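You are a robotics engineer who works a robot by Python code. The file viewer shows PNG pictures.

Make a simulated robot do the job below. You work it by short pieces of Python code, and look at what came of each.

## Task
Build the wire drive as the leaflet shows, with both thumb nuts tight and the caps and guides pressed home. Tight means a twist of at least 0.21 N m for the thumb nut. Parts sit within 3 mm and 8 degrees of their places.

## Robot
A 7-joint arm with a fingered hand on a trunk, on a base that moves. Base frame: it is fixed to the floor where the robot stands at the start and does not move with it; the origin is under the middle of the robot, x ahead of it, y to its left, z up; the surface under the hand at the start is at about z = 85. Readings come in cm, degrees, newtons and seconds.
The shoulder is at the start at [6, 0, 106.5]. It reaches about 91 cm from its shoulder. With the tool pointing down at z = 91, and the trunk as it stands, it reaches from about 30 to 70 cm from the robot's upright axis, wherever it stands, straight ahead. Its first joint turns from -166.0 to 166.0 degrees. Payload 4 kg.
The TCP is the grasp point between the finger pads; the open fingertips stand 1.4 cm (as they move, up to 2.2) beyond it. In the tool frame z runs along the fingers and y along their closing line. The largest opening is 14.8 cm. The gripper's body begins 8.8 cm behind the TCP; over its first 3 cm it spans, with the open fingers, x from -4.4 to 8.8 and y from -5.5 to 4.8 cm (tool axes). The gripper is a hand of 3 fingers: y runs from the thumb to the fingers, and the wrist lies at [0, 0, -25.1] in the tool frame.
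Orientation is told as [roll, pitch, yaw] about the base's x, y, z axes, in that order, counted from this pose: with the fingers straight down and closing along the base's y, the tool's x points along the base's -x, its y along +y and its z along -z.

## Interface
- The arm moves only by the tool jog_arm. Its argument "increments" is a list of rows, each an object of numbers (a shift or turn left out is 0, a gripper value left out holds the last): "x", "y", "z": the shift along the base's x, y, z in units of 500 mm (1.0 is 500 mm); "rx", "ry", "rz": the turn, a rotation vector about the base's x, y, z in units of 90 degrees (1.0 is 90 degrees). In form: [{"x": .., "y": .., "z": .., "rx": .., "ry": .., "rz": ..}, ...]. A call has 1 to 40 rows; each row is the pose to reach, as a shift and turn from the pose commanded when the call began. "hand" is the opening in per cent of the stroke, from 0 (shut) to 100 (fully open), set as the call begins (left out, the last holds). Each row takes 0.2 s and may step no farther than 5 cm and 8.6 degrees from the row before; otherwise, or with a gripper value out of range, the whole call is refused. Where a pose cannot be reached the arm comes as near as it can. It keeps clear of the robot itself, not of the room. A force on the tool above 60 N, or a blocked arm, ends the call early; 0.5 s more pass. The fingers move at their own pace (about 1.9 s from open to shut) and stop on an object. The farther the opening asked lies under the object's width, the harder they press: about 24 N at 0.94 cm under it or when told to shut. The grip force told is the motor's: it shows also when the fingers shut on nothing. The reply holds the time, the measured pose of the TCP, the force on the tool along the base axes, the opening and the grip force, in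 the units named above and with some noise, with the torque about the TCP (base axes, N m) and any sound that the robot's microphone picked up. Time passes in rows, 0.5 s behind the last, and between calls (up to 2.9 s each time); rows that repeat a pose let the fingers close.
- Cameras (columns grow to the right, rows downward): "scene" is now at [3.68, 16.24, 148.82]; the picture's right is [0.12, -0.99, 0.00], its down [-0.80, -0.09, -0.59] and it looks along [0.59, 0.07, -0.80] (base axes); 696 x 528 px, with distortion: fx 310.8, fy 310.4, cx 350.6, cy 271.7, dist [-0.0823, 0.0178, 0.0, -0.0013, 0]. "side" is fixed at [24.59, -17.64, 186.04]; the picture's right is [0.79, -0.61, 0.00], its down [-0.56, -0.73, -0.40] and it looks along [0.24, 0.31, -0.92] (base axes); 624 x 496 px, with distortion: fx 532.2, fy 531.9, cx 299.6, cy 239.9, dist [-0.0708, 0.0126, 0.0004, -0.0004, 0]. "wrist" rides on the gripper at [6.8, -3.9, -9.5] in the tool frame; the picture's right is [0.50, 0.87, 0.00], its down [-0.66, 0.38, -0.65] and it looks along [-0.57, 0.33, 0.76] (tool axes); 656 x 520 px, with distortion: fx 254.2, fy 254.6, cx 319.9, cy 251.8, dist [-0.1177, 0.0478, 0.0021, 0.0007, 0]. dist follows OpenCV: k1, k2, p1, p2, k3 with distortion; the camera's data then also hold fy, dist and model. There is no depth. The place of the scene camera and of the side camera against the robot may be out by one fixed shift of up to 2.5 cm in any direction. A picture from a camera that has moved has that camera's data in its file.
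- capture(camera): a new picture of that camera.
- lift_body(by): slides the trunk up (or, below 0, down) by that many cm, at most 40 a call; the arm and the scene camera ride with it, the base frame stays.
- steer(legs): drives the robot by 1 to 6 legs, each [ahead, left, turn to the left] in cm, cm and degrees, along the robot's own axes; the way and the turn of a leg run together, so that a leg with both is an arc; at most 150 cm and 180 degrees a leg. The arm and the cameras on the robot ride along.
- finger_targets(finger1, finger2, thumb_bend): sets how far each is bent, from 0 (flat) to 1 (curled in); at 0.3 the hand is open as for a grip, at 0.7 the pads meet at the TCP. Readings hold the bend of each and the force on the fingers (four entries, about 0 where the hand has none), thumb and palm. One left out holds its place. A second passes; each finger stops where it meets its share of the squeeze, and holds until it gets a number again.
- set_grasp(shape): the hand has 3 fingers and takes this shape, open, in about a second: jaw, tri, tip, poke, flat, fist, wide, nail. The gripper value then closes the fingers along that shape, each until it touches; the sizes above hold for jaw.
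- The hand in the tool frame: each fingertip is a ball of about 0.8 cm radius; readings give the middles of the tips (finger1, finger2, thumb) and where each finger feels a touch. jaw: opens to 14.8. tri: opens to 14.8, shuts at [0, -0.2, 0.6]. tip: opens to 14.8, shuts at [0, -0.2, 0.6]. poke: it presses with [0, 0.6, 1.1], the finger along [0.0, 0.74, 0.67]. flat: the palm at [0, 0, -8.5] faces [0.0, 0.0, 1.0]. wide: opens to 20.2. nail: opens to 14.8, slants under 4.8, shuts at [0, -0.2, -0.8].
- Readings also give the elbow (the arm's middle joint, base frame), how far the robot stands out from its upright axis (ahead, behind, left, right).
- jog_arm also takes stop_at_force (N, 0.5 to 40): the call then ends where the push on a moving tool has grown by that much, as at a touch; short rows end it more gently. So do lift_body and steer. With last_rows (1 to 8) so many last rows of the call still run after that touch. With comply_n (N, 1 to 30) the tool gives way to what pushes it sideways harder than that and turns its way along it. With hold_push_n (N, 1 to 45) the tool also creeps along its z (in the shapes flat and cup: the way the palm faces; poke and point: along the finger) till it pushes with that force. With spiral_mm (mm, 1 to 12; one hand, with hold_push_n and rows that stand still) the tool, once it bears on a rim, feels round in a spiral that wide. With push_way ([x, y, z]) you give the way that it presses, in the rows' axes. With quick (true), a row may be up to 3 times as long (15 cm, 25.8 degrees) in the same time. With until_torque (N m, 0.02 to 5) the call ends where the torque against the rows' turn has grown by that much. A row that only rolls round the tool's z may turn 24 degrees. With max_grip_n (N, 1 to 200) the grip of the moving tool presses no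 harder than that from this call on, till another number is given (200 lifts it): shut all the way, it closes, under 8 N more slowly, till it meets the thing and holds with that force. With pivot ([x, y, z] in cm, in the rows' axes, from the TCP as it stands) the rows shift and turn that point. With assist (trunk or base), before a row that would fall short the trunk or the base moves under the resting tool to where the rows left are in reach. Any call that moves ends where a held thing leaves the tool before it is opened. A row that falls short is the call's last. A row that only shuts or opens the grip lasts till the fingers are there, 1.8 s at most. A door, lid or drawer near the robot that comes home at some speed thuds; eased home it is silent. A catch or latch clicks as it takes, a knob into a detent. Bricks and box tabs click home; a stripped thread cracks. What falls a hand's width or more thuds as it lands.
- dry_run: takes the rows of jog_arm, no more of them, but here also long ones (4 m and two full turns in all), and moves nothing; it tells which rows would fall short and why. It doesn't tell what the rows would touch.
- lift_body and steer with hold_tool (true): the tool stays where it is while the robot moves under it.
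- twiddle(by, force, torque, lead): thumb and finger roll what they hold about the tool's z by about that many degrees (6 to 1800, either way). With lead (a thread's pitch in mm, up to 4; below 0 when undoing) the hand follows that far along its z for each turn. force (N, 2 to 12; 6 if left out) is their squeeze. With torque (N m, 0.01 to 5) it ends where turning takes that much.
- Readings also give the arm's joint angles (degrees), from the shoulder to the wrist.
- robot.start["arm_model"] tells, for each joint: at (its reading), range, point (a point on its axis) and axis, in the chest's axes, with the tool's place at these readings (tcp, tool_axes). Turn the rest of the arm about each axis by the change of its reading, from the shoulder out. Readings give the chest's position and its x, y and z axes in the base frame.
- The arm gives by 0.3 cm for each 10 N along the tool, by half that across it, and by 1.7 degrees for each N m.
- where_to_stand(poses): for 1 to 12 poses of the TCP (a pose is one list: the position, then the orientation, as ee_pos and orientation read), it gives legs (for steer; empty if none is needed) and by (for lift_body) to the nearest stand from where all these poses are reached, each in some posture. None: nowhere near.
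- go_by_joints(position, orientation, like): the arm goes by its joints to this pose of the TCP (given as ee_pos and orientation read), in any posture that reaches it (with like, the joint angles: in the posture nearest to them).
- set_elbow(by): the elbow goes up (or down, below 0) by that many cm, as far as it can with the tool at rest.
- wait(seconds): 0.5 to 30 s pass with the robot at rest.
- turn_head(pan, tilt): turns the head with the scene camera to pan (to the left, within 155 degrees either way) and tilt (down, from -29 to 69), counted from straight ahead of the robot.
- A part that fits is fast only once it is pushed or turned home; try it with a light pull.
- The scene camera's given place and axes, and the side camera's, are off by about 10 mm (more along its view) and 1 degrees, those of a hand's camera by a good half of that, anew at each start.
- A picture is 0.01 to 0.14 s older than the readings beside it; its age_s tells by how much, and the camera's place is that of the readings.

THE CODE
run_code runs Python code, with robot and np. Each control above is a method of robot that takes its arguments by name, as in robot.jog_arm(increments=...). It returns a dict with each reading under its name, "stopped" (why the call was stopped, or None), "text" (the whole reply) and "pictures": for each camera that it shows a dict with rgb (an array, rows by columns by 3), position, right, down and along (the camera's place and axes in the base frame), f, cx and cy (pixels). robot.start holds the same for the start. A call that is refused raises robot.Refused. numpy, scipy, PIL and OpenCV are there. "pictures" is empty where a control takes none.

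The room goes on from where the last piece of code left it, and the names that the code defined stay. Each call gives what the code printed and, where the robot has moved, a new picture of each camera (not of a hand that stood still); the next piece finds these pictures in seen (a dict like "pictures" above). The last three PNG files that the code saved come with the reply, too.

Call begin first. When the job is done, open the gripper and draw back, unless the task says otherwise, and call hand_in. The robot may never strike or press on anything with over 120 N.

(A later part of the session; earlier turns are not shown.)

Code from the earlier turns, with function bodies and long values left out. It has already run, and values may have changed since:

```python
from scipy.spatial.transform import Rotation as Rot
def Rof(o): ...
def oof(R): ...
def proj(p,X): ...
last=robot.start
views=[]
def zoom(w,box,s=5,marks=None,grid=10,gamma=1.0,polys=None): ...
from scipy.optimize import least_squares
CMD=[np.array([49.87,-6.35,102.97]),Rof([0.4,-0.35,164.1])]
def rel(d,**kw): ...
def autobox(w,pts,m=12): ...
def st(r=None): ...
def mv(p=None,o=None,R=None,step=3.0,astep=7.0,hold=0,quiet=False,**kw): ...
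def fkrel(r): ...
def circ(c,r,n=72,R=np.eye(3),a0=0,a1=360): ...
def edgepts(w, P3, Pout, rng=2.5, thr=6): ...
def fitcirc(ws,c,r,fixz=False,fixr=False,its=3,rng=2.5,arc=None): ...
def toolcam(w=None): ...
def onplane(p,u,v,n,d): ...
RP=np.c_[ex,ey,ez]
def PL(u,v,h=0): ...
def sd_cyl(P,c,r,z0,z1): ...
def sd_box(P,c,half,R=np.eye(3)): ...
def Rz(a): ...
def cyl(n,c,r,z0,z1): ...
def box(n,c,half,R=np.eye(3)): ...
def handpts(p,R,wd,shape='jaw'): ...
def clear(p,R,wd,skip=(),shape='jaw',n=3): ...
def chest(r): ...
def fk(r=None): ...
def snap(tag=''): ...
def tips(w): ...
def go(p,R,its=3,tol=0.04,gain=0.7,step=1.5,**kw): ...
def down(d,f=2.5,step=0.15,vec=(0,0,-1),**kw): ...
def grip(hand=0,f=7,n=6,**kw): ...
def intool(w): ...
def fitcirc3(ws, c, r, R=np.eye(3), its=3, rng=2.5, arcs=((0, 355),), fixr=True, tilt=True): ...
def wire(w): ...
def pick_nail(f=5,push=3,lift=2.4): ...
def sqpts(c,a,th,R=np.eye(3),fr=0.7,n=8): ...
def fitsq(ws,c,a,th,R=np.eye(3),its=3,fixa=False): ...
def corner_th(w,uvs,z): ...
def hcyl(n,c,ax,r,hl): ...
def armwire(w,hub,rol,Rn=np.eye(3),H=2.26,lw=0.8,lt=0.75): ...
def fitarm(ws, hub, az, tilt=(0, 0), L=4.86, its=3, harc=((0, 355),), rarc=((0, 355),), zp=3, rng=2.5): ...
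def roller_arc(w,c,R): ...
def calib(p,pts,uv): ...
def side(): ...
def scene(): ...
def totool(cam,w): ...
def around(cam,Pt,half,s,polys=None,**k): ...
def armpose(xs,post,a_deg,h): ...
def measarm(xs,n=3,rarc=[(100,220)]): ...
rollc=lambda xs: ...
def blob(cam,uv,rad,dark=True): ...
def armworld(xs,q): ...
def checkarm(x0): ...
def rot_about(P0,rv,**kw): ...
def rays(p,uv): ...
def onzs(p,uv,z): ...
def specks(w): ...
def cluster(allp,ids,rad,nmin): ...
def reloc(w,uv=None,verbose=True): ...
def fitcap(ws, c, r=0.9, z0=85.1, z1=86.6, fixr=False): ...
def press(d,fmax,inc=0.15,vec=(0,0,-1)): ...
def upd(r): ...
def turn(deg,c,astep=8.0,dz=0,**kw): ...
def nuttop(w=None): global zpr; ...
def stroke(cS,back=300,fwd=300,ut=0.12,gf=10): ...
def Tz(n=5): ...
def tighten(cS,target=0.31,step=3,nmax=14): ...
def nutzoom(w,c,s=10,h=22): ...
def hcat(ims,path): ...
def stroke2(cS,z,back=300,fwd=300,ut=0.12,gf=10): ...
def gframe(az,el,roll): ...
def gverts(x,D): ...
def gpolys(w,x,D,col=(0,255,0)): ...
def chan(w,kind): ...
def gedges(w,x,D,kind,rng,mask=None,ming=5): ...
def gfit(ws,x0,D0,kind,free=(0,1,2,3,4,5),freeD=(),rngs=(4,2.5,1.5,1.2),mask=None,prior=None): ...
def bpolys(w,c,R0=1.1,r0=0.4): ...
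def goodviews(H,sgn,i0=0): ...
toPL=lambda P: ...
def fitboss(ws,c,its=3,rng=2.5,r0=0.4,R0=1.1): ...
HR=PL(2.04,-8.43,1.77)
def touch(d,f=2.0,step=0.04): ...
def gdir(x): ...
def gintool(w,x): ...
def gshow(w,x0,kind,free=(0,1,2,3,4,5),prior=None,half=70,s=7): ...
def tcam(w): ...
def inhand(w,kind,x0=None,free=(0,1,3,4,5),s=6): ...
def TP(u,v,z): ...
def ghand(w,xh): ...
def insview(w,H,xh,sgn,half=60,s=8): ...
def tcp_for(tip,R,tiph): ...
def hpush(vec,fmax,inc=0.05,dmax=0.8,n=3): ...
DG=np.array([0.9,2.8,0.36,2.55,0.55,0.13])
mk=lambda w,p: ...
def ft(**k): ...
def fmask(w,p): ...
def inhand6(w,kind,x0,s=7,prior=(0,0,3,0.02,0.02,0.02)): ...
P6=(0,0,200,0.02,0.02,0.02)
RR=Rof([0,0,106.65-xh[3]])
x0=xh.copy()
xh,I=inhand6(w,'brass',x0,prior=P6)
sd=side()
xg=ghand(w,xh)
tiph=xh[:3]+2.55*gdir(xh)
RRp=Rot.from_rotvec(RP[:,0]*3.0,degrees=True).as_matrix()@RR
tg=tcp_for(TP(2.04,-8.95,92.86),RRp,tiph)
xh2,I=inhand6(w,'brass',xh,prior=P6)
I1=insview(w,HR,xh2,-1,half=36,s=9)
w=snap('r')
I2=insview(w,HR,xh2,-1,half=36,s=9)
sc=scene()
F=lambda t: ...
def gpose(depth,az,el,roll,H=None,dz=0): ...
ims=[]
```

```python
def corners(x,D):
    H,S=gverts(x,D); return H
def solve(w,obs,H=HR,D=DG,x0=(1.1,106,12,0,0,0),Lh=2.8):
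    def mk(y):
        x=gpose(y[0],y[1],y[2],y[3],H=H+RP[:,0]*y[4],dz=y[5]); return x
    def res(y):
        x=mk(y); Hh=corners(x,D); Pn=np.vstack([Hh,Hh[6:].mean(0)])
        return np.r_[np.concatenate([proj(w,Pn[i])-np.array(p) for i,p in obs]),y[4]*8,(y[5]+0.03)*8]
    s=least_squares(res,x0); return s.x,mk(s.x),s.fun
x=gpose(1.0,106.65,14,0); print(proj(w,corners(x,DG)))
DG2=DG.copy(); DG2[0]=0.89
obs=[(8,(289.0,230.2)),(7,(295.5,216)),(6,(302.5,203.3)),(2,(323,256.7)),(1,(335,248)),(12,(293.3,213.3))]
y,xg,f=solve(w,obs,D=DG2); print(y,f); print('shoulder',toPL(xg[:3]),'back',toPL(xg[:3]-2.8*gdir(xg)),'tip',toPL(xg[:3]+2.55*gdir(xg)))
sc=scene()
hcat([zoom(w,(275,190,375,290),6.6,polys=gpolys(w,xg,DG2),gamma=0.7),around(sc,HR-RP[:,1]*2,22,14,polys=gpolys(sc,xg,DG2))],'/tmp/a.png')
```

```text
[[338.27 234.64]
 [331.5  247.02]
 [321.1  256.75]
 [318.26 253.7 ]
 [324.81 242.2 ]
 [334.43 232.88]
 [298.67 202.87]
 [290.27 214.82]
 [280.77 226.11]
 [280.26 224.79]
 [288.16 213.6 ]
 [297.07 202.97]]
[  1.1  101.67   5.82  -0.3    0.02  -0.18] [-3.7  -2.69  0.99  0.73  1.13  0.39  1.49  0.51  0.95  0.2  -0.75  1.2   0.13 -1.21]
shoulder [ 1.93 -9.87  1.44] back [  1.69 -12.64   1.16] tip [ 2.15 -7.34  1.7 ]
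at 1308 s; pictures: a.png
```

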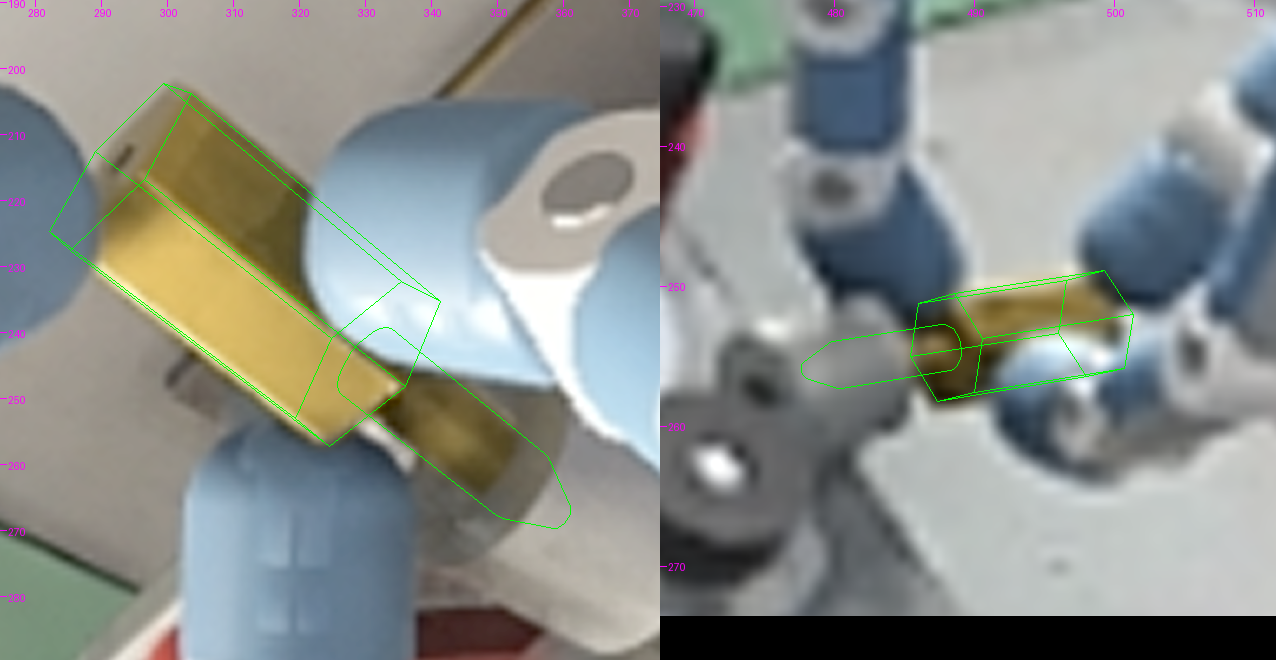

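```python
obs2=obs[1:]
y,xg,f=solve(w,obs2,D=DG2); print(y,f); print('shoulder',toPL(xg[:3]),'back',toPL(xg[:3]-2.8*gdir(xg)))
print(clear(fk()[0],fk()[1],3.6))
ft(finger1=0.60,finger2=0.60)
w=snap('r')
hcat([zoom(w,(275,190,375,290),8,polys=gpolys(w,xg,DG2),gamma=0.7)],'/tmp/a.png')
F=lambda t:toPL(w['tp']+w['tR']@np.array(t))
print('tips',[F(t) for t in w['r']['fingertips']]); print('touch',[F(t) for t in (w['r'].get('touch') or []) if t])
```

```text
[  1.09 102.55   9.27   3.09  -0.01  -0.09] [-0.46 -0.26  0.75 -0.29  0.58  0.23 -0.23  0.39 -0.66  0.12 -0.12 -0.48]
shoulder [ 1.92 -9.87  1.44] back [  1.72 -12.62   0.99]
[(0.47, 'capR'), (0.68, 'bossR'), (0.91, 'hubR')]
{'finger1': 0.6, 'finger2': 0.6} bend [0.6, 0.6, 0.63] ff [0.0, 0.0, 0.0, 0.1, 0.4, 0.1] tips [[2.3, 1.26, 0.63], [-2.25, 1.41, 0.59], [0.06, -2.11, 0.61]] touch [None, None, [-0.07, -1.42, 0.84]] F [-0.24, 0.23, 0.53] None
tips [array([ -0.53, -10.35,   1.94]), array([ 3.95, -9.54,  2.04]), array([  2.18, -13.35,   1.81])]
touch [array([  2.23, -12.69,   1.73])]
at 1310 s; pictures: scene, wrist, side, a.png
```

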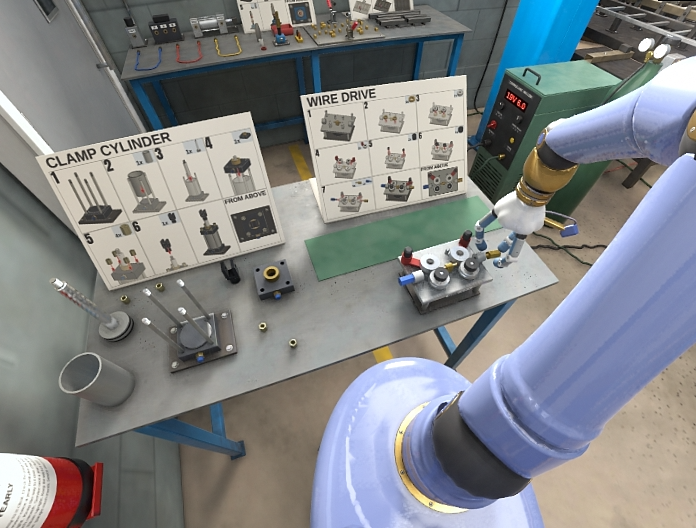

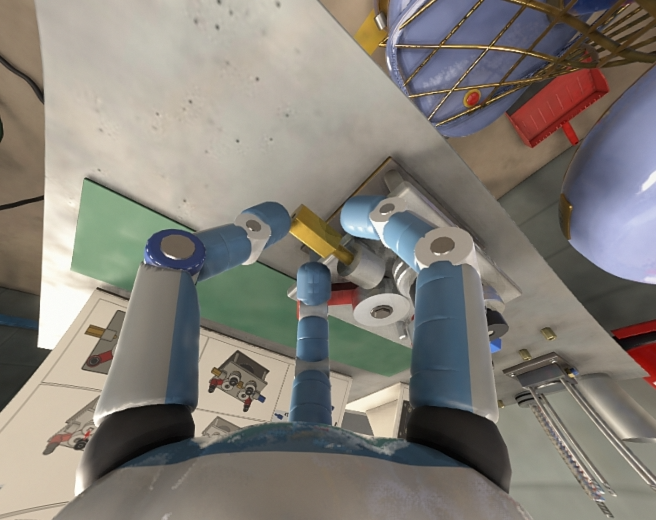

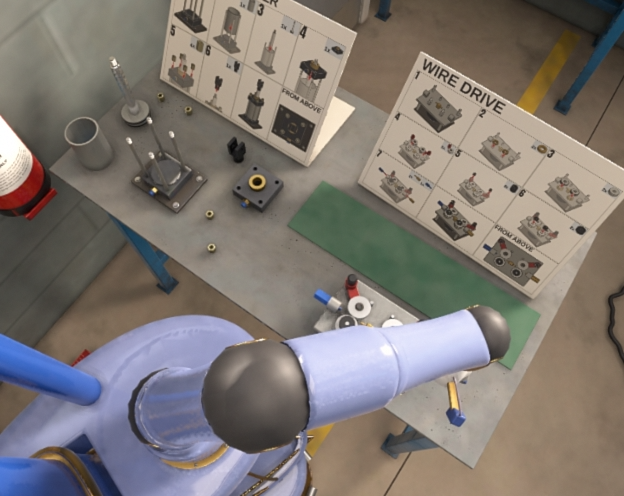

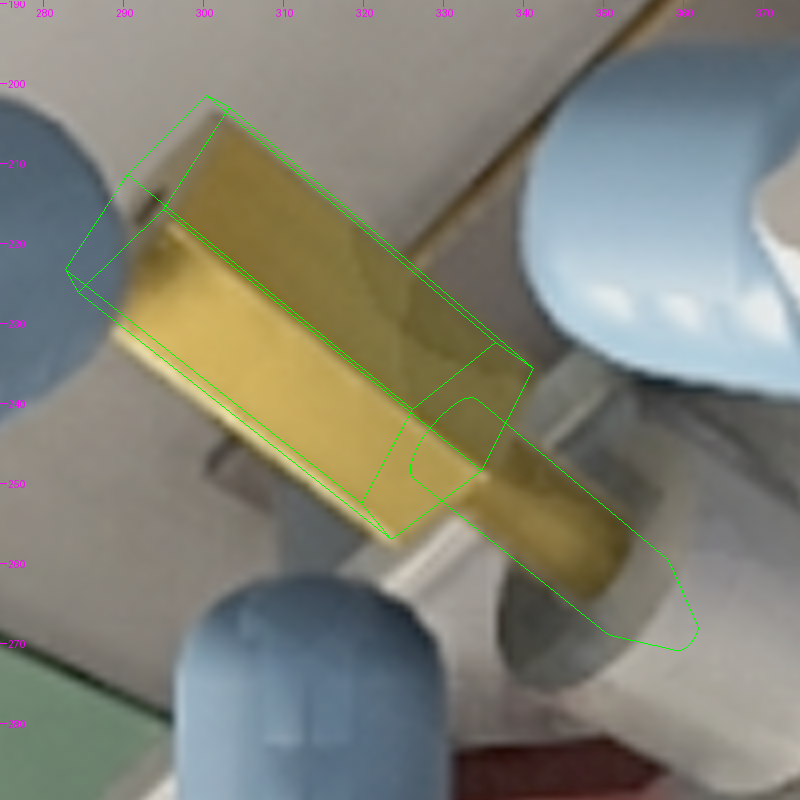

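```python
R0=Rof([0,0,16.65]); th=np.array([0.0,-2.1,0.6])
p,Rn=fk(); thw=p+Rn@th; print(toPL(thw))
p1=PL(2.0,toPL(thw)[1]-0.2,toPL(thw)[2])-R0@th
p2=PL(1.92,toPL(thw)[1]-0.2,0.85)-R0@th
print(toPL(p1),toPL(p2),clear(p1,R0,3.6),clear(p2,R0,3.6),clear(p2,R0,1.9))
rel(-RP[:,1]*0.2,step=0.05,quiet=True,hold=1); print(last['finger forces'])
w=snap('r'); I0=zoom(w,(275,190,375,290),4.4,gamma=0.7)
Rr=R0@Rn.T
# same change applied to the commanded pose
mv(CMD[0]+(p1-fk()[0]),R=Rr@CMD[1],step=0.1,astep=1.5,quiet=True,hold=1); print(last['finger forces'],toPL(fk()[0]),oof(fk()[1]))
w=snap('r'); I1=zoom(w,(275,190,375,290),4.4,gamma=0.7)
mv(CMD[0]+(p2-fk()[0]),step=0.1,quiet=True,hold=1); print(last['finger forces'],toPL(fk()[0]),oof(fk()[1]))
w=snap('r'); I2=zoom(w,(275,190,375,290),4.4,gamma=0.7,polys=gpolys(w,xg,DG2))
hcat([I0,I1,I2],'/tmp/a.png')
F=lambda t:toPL(w['tp']+w['tR']@np.array(t))
print('tips',[F(t) for t in w['r']['fingertips']]); print('touch',[F(t) for t in (w['r'].get('touch') or []) if t])
```

```text
[  2.24 -13.33   1.82]
[  2.   -11.43   2.42] [  1.92 -11.43   1.45] [(0.49, 'capR'), (0.83, 'hubR'), (1.14, 'postR')] [(0.19, 'capR'), (0.49, 'hubR'), (0.62, 'ped')] [(0.52, 'capR'), (0.97, 'ped'), (0.99, 'hubR')]
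[0.0, 0.0, 0.1, 0.0, 0.1, 0.1]
[0.1, 0.0, 0.1, 0.0, 0.1, 0.0] [  1.99 -11.33   2.4 ] [-0.14  0.2   0.28]
[0.1, 0.0, 0.0, 0.0, 0.1, 0.1] [  1.96 -11.38   1.42] [-0.1   0.2   0.28]
tips [array([ -0.35, -10.14,   0.8 ]), array([  4.22, -10.03,   0.86]), array([  1.91, -13.49,   0.81])]
touch []
at 1317 s; pictures: scene, wrist, side, a.png
```

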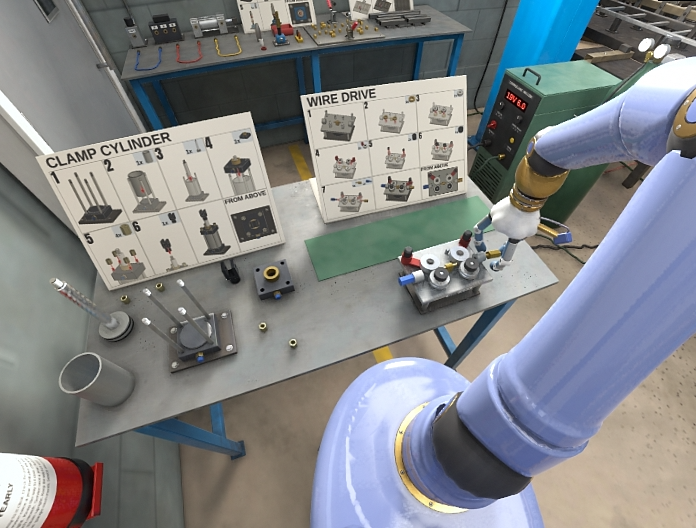

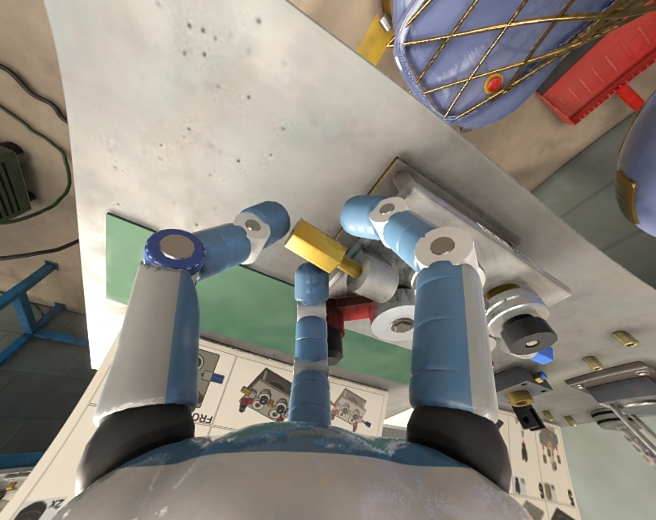

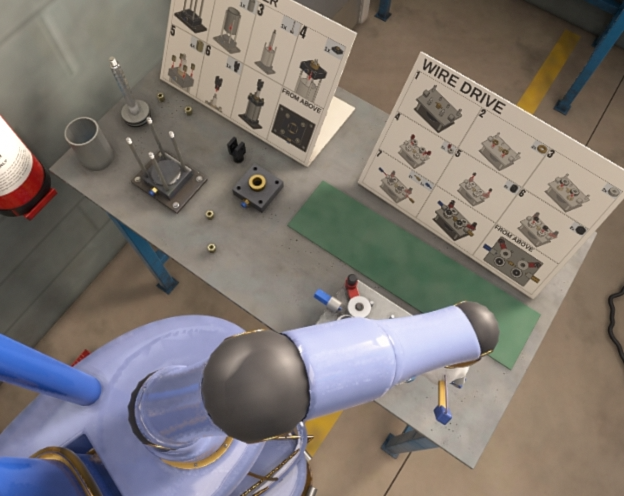

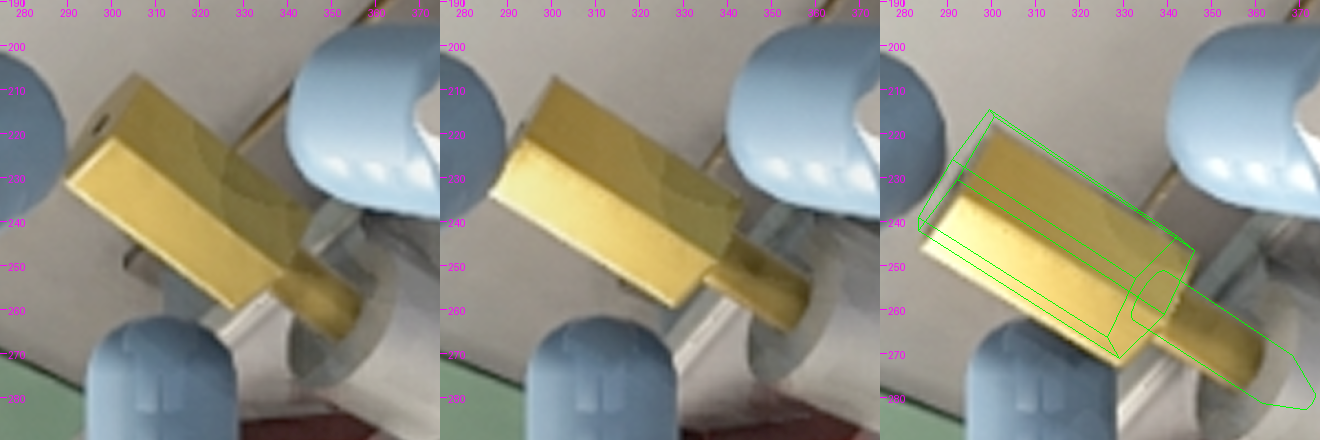

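```python
def hmask(w,p):
    if fmask(w,p): return True
    return False
def bossmask(H,sgn):
    def m(w,p):
        if fmask(w,p): return True
        a=proj(w,H); d=proj(w,H-sgn*RP[:,1]*0.5)-a; d/=np.linalg.norm(d)
        return (p-a)@d>-3
    return m
xg2,_,e,n_=gfit(views[-3:],xg,DG,'brass',mask=bossmask(HR,-1),rngs=(3,2,1.5,1.2),prior=(5,5,5,0.02,0.02,0.02)); print(xg2,e,n_)
print('shoulder',toPL(xg2[:3]),'back',toPL(xg2[:3]-2.8*gdir(xg2)),'at face',toPL(xg2[:3]+1.45*gdir(xg2)))
I0=zoom(w,(275,200,375,300),6.6,gamma=0.7,polys=gpolys(w,xg2,DG))
for b in (0.625,0.637,0.645):
    r=ft(finger1=b,finger2=b)
    if max(r['finger forces'][:2])>0.8: break
w=snap('r'); I1=zoom(w,(275,200,375,300),6.6,gamma=0.7,polys=gpolys(w,xg2,DG)); hcat([I0,I1],'/tmp/a.png')
F=lambda t:toPL(w['tp']+w['tR']@np.array(t))
print('tips',[F(t) for t in w['r']['fingertips']]); print('touch',[F(t) for t in (w['r'].get('touch') or []) if t])
```

```text
[ 50.09 -16.56  92.57 105.03  11.39   4.12] 0.3008528061921793 325
shoulder [ 1.99 -9.76  1.45] back [  1.91 -12.5    0.89] at face [ 2.03 -8.34  1.73]
{'finger1': 0.625, 'finger2': 0.625} bend [0.62, 0.62, 0.63] ff [0.1, 0.0, 0.1, 0.0, 0.0, 0.0] tips [[1.97, 1.12, 0.55], [-2.04, 1.2, 0.65], [0.06, -2.11, 0.61]] touch None F [0.08, -0.26, 0.29] None
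{'finger1': 0.637, 'finger2': 0.637} bend [0.63, 0.63, 0.63] ff [0.0, 0.1, 0.1, 0.1, 0.0, 0.1] tips [[1.84, 0.95, 0.59], [-1.8, 1.13, 0.52], [0.06, -2.11, 0.61]] touch None F [-0.17, -0.06, -0.01] None
{'finger1': 0.645, 'finger2': 0.645} bend [0.64, 0.64, 0.63] ff [0.0, 0.0, 0.0, 0.1, 0.1, 0.0] tips [[1.61, 0.91, 0.58], [-1.73, 1.0, 0.64], [0.06, -2.11, 0.61]] touch None F [-0.31, -0.22, -0.11] None
tips [array([  0.34, -10.48,   0.84]), array([  3.68, -10.38,   0.77]), array([  1.91, -13.49,   0.81])]
touch []
at 1322 s; pictures: scene, wrist, side, a.png
```

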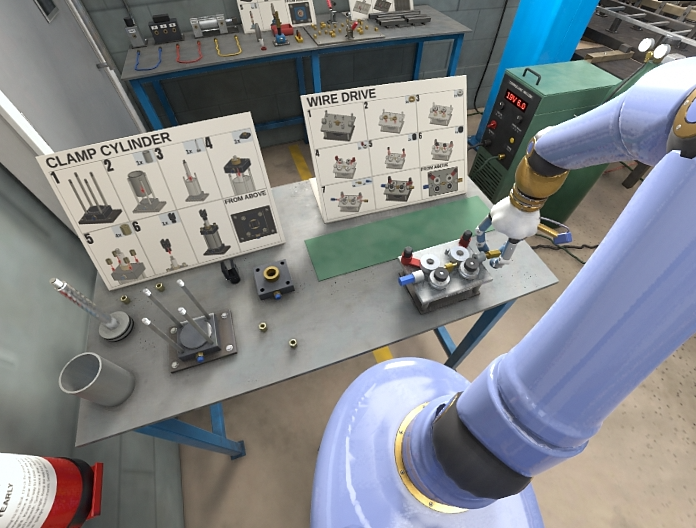

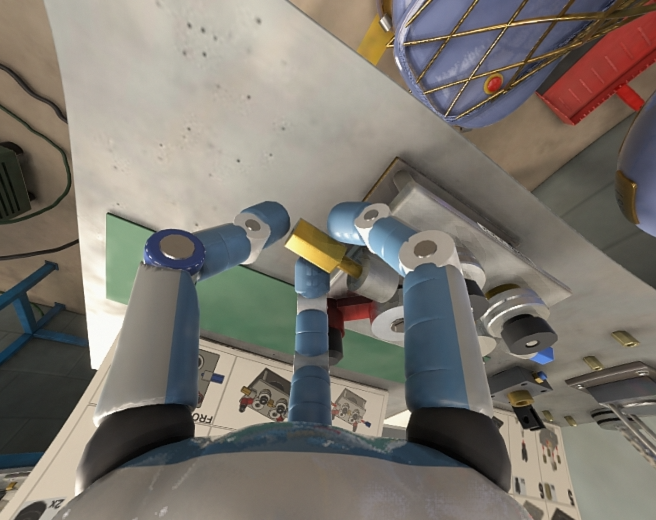

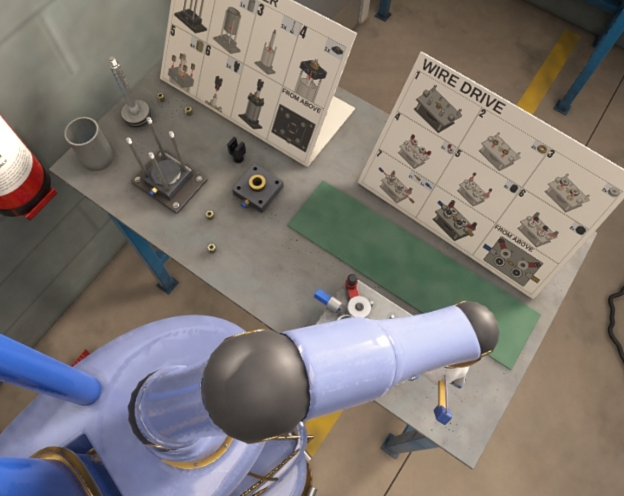

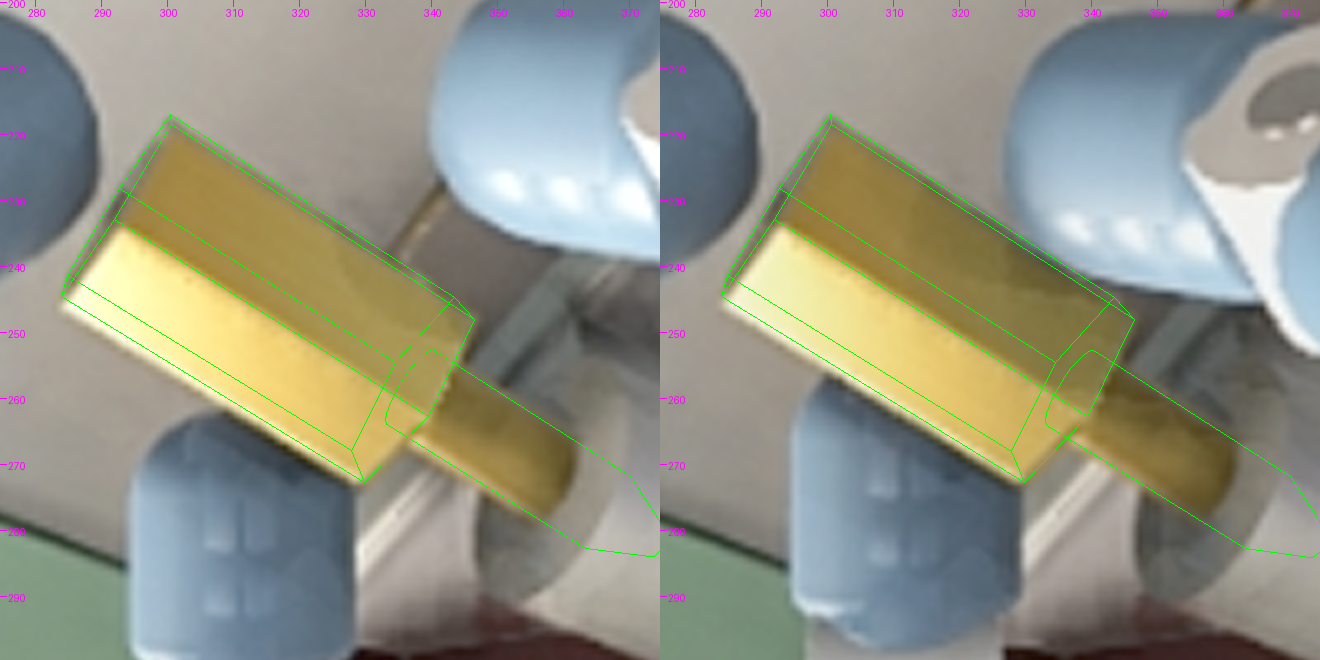

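```python
def gstate(w,x0,H=HR,sgn=-1,kind='brass'):
    # pose with the axis held through the bore's mouth
    mk=lambda y:gpose(y[0],y[1],y[2],y[3],H=H,dz=-0.04)
    y=np.array(x0,float); m=bossmask(H,sgn)
    for rng in (5,3,2,1.5):
        e=gedges(w,mk(y),DG,kind,rng,m); i,j,t,p,n=[np.array(a) for a in zip(*e)]; y0=np.array(x0,float)
        def res(y):
            V=np.vstack(gverts(mk(y),DG)); P=proj(w,V[i]*(1-t[:,None])+V[j]*t[:,None]); return np.r_[((P-p)*n).sum(1),(y[1]-106.65)*0.5,(y[3]-y0[3])*0.05]
        s=least_squares(res,y,loss='cauchy',f_scale=0.4); y=s.x
    Fp=lambda t:toPL(w['tp']+w['tR']@np.array(t))
    print('depth,az,el,roll',y,'e',round(float(np.median(np.abs(s.fun))),2),'tcp',toPL(w['tp']),'ff',w['r']['finger forces'],'touch',[Fp(t) for t in (w['r'].get('touch') or []) if t])
    return y,zoom(w,(275,200,375,300),4.4,gamma=0.7,polys=gpolys(w,mk(y),DG))
ft(finger1=0.653,finger2=0.653)
w=snap('r'); y,I=gstate(w,[1.15,105.5,11,3]); ims=[I]
for k in range(2):
    rel(np.array([0,0,0.2])+RP[:,0]*0.035,step=0.05,quiet=True,hold=1)
    w=snap('r'); y,I=gstate(w,[y[0],y[1],y[2]-4,y[3]]); ims.append(I)
hcat(ims,'/tmp/a.png')
```

```text
{'finger1': 0.653, 'finger2': 0.653} bend [0.66, 0.63, 0.63] ff [1.3, 0.8, 0.1, 0.1, 0.0, 0.0] tips [[1.34, 0.74, 0.52], [-1.61, 1.04, 0.85], [0.06, -2.11, 0.61]] touch [[0.69, 0.77, 0.24], [-1.15, 0.88, 0.33], None] F [-0.2, -0.33, -0.06] None
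depth,az,el,roll [  0.94 104.93   3.36   1.4 ] e 0.27 tcp [  1.96 -11.38   1.42] ff [1.4, 0.9, 0.1, 0.0, 0.1, 0.1] touch [array([  1.39, -10.68,   1.12]), array([  3.05, -10.44,   1.05])]
depth,az,el,roll [  1.2  113.12   7.13  19.5 ] e 0.34 tcp [  2.05 -11.39   1.63] ff [1.1, 1.0, 0.0, 0.0, 0.0, 0.0] touch [array([  1.42, -10.53,   1.26]), array([  3.18, -10.36,   1.21])]
depth,az,el,roll [  1.35 118.11   5.56  40.39] e 0.45 tcp [  2.   -11.47   1.85] ff [1.1, 1.0, 0.0, 0.1, 0.0, 0.0] touch [array([  1.43, -10.69,   1.53]), array([  3.14, -10.46,   1.42])]
at 1328 s; pictures: scene, wrist, side, a.png
```

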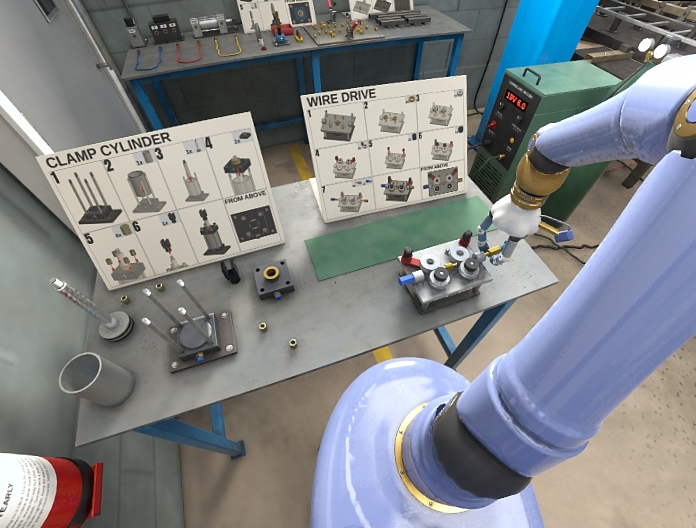

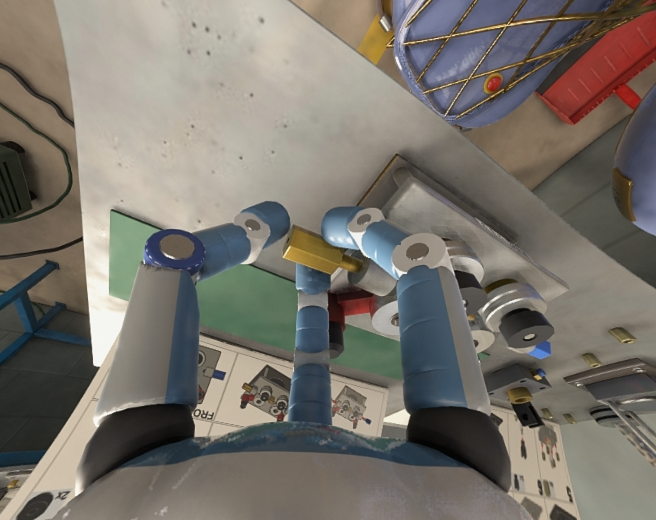

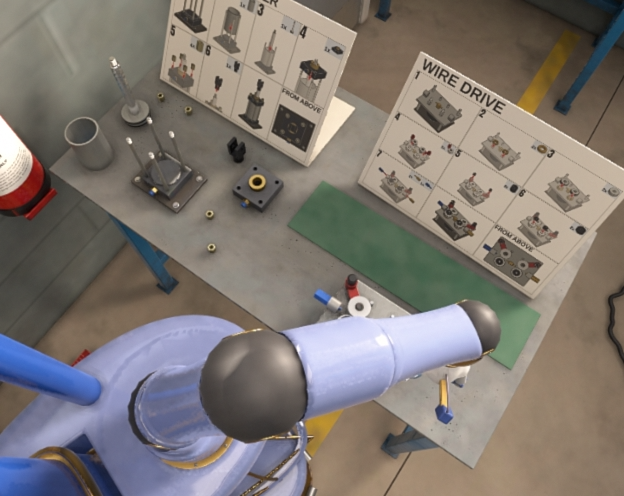

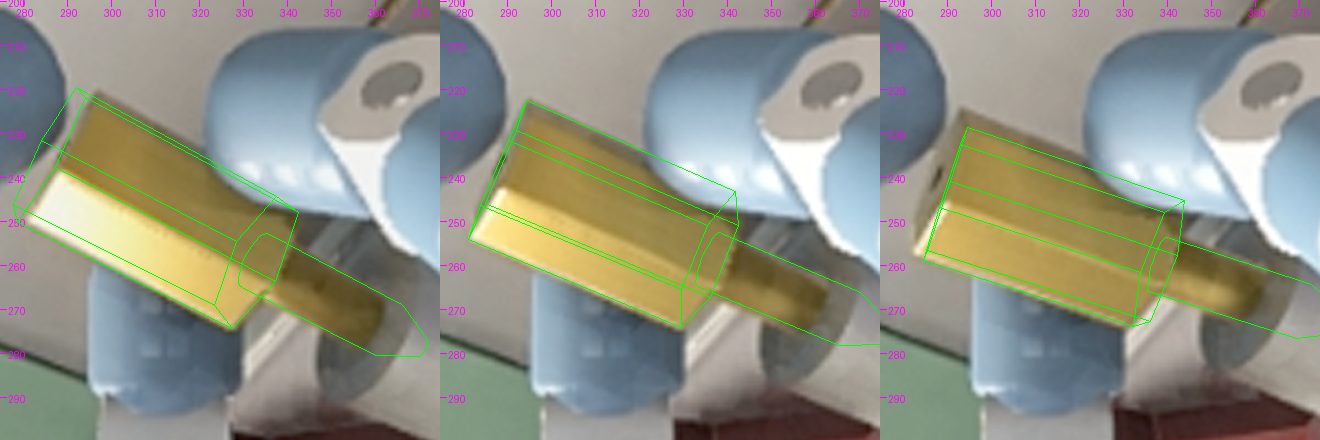

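```python
zoom(w,(275,205,375,295),10,gamma=0.7).save('/tmp/b.png')
ims=[]
for az,el in ((112.5,3),(110,0),(106.65,-4)):
    ims.append(zoom(w,(275,205,375,295),4.4,gamma=0.7,polys=gpolys(w,gpose(1.15,az,el,3,dz=-0.04),DG2)))
hcat(ims,'/tmp/a.png')
sc=scene(); hcat([around(sc,HR-RP[:,1]*2,22,14,polys=gpolys(sc,gpose(1.15,112,2,3),DG2))],'/tmp/c.png')
```

```text
at 1328 s; pictures: b.png, a.png, c.png
```

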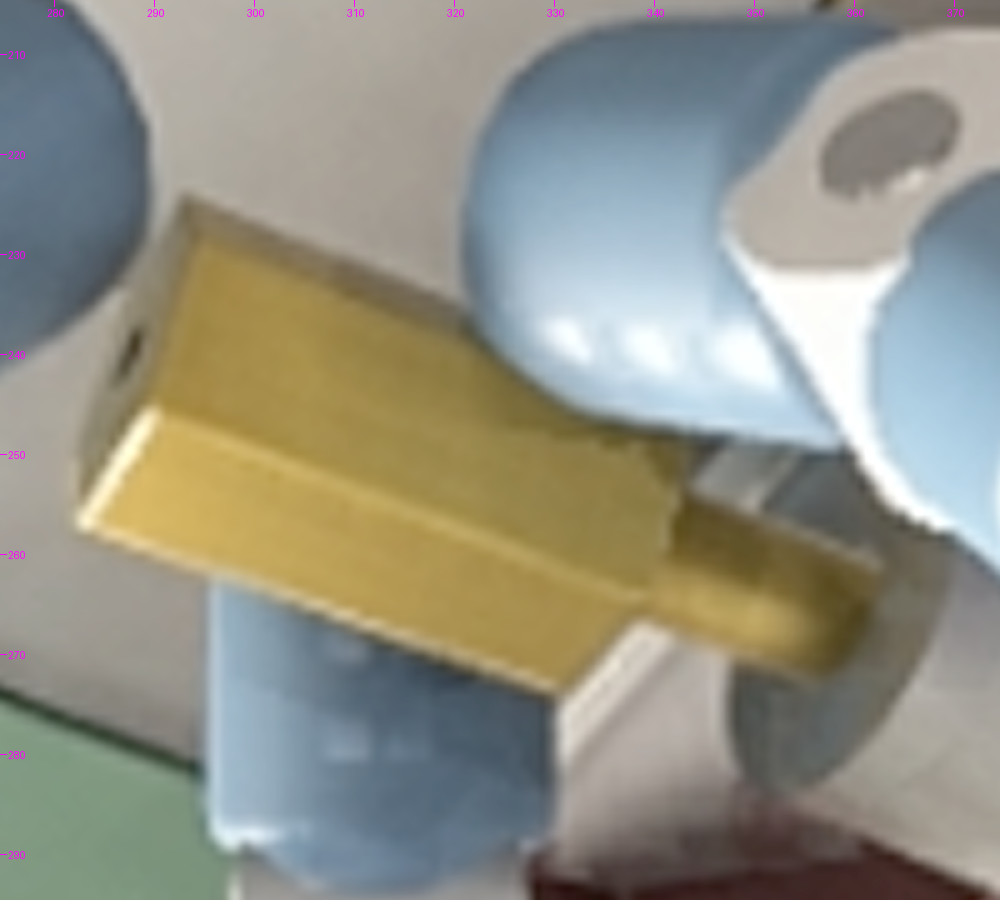

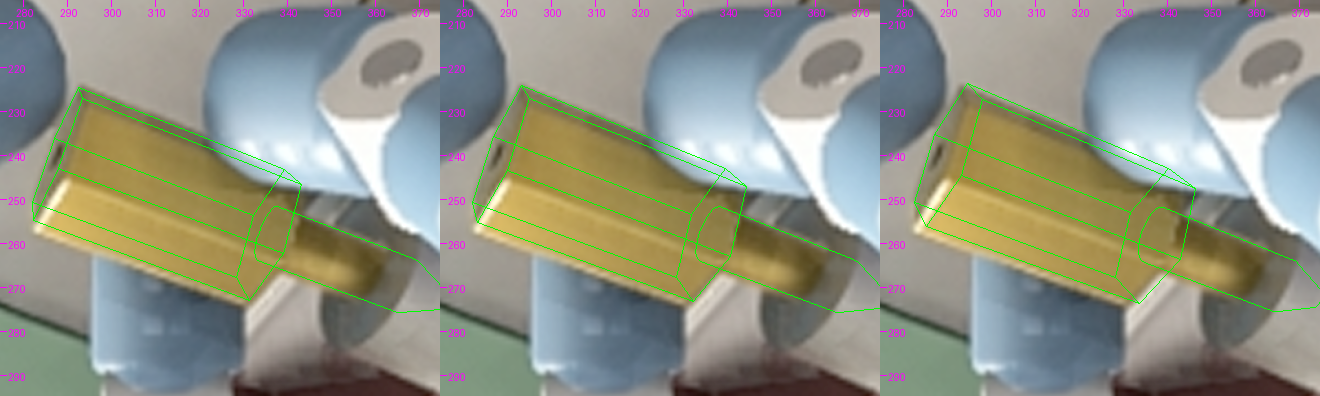

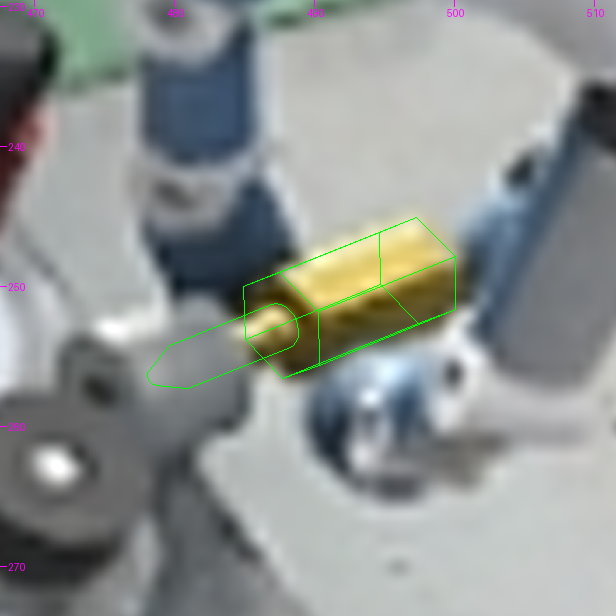

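```python
obs=[(8,(282.6,256.8)),(7,(290,245.3)),(6,(294.5,228.5)),(11,(293,224)),(2,(330,274.2)),(1,(339.3,264.3)),(12,(287.5,240.3))]
y,xg,f=solve(w,obs,D=DG2,x0=(1.15,110,0,5,0,0)); print(y,f); print('shoulder',toPL(xg[:3]),'back',toPL(xg[:3]-2.8*gdir(xg)))
F=lambda t:toPL(w['tp']+w['tR']@np.array(t))
print('tips',[F(t) for t in w['r']['fingertips']])
hcat([zoom(w,(275,205,375,295),8,gamma=0.7,polys=gpolys(w,xg,DG2))],'/tmp/a.png')
```

```text
[  1.1  108.02  -2.23   6.27   0.09  -0.05] [-0.37 -0.37 -0.48  0.19  0.36 -0.02 -0.51  0.13  0.81 -0.14  0.44  0.4  -0.06 -0.34  0.69 -0.16]
shoulder [ 2.16 -9.88  1.78] back [  2.23 -12.68   1.89]
tips [array([  0.65, -10.74,   1.34]), array([  3.6 , -10.42,   0.99]), array([  1.95, -13.58,   1.25])]
at 1328 s; pictures: a.png
```

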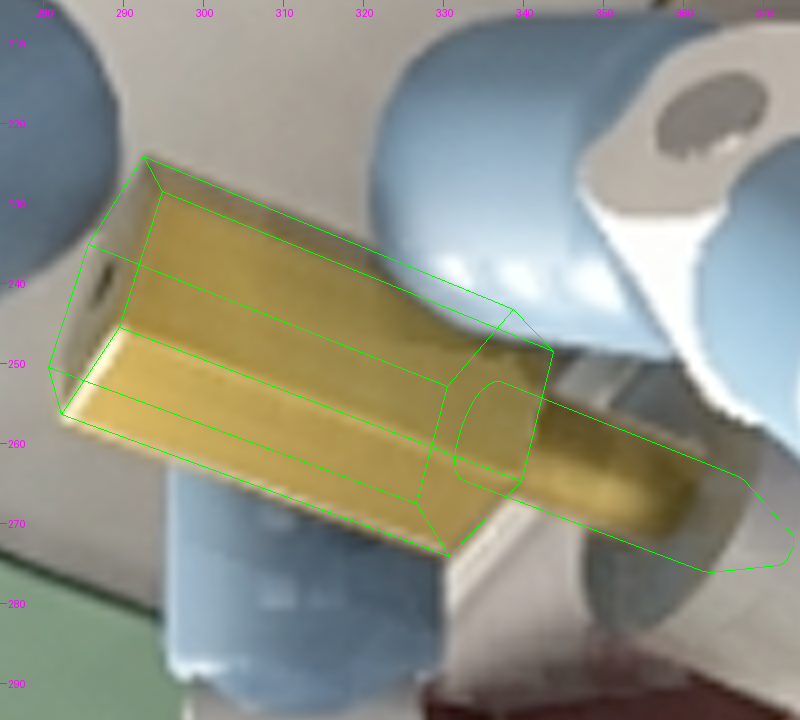

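```python
rel(-RP[:,0]*0.1+np.array([0,0,-0.06]),step=0.05,quiet=True,hold=1)
r=down(0.8,f=2.5,step=0.04,vec=RP[:,1])
w=snap('r'); I0=zoom(w,(275,205,375,295),6.6,gamma=0.7); print(toPL(w['tp']),last['finger forces'],last['mean force'])
hcat([I0,zoom(w,(275,205,375,295),6.6,gamma=0.7,polys=gpolys(w,gpose(1.85,106.65,0,6,dz=-0.04),DG2))],'/tmp/a.png')
```

```text
down: None | at [ 50.3  -17.46  92.85] ori [-0.12  0.29  0.32] F [-0.28, 0.35, -0.41] T [-0.02, 0.01, 0.02] ff [1.0, 1.0, 0.1, 0.0, 0.1, 0.0] w 1.66
t 1333.1 pos [50.27, -17.51, 92.82] ori [0.0, 0.3, 16.9] F [-1.0, 0.2, -0.3] T [0.02, 0.0, 0.02] w 1.66 gf 0.8 q7 -122.5 elb 136.21 stop None ['touch: [[0.55, 0.81, 0.27], [-1.08, 0.99, 0.38], -]']
[  1.93 -10.68   1.73] [1.0, 0.9, 0.0, 0.0, 0.0, 0.1] [-0.1, -0.02, -0.6]
at 1334 s; pictures: scene, wrist, side, a.png
```

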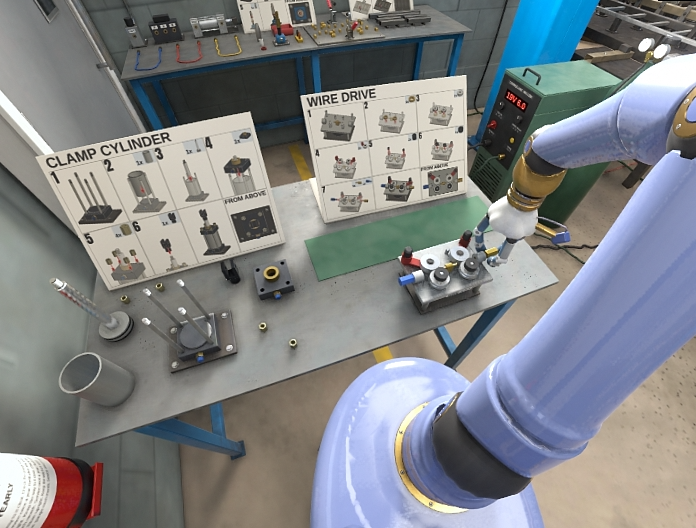

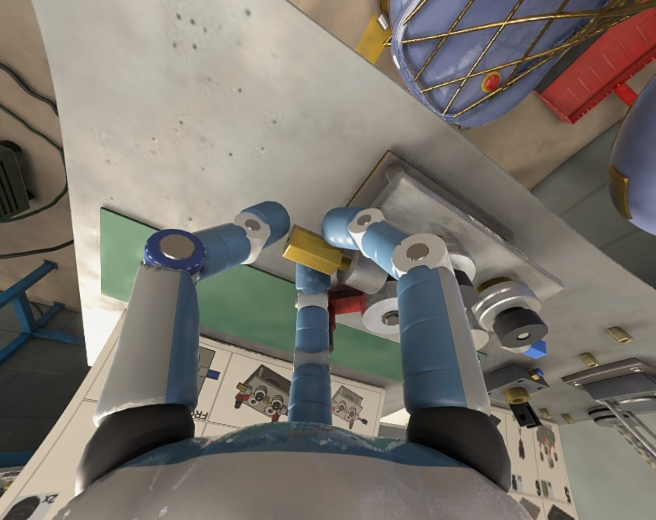

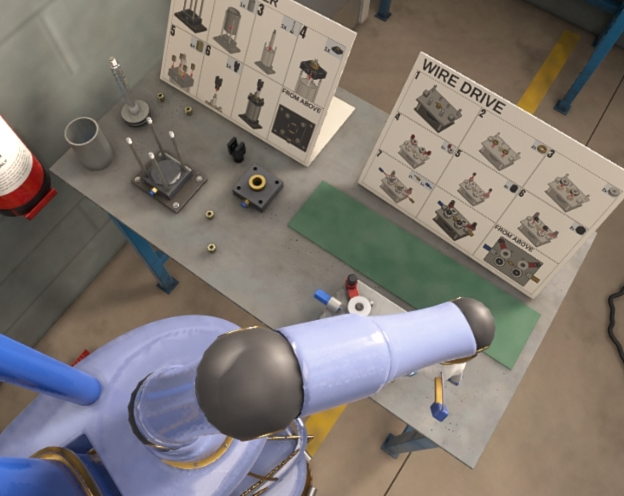

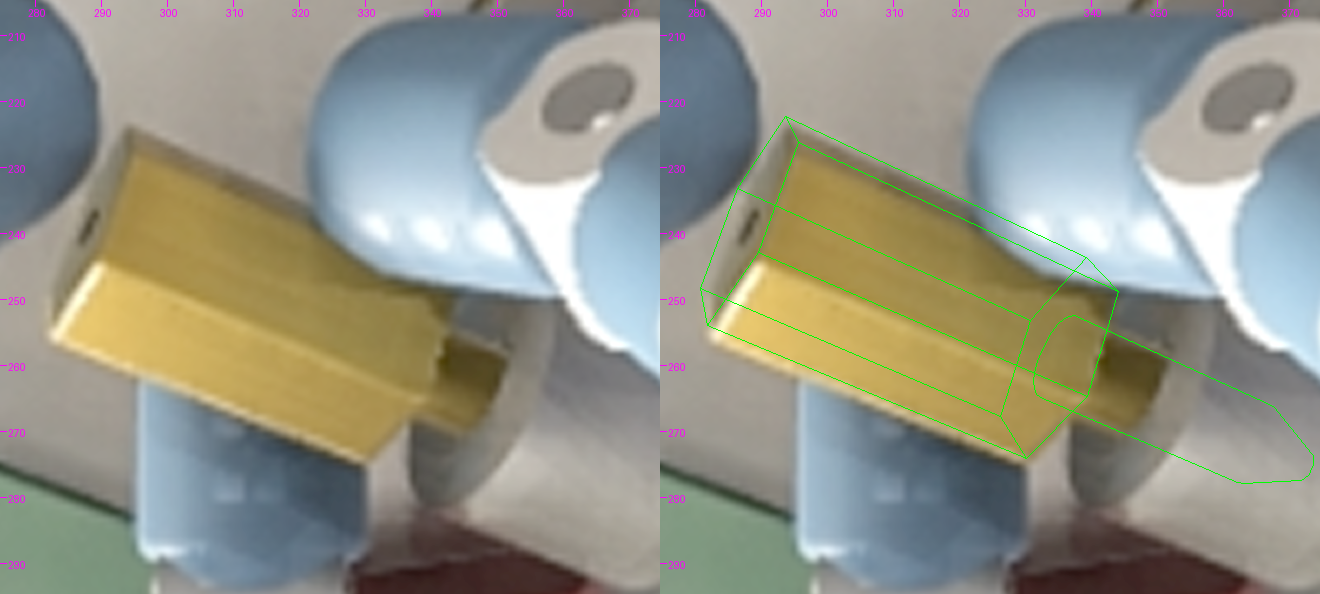

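```python
rot_about(HR-RP[:,1]*2,-6*RP[:,1],step=0.1,astep=0.7,hold=1)
w=snap('r'); I0=zoom(w,(275,205,375,295),10,gamma=0.7); I0.save('/tmp/b.png'); print(toPL(w['tp']),last['finger forces'],last['mean force'])
hcat([zoom(w,(275,205,375,295),6.6,gamma=0.7,polys=gpolys(w,gpose(1.85,107.5,-1,rr,dz=-0.02),DG2)) for rr in (0,6)],'/tmp/a.png')
F=lambda t:toPL(w['tp']+w['tR']@np.array(t))
print('tips',[F(t) for t in w['r']['fingertips']]); print('touch',[F(t) for t in (w['r'].get('touch') or []) if t])
```

```text
t 1336.2 pos [50.11, -17.46, 92.94] ori [-0.3, -5.9, 16.9] F [0.2, -0.3, -1.2] T [0.03, -0.02, -0.04] w 1.66 gf 1.0 q7 -129.0 elb 137.32 stop None ['touch: [[0.58, 0.82, 0.28], [-1.07, 1.05, 0.35], -]']
[  1.93 -10.61   1.84] [0.9, 0.9, 0.0, 0.0, 0.1, 0.0] [-0.01, -0.42, -0.86]
tips [array([ 0.82, -9.88,  1.19]), array([ 3.61, -9.57,  1.16]), array([  1.94, -12.72,   1.23])]
touch [array([ 1.41, -9.85,  1.48]), array([ 3.07, -9.63,  1.63])]
at 1337 s; pictures: scene, wrist, side, b.png, a.png
```

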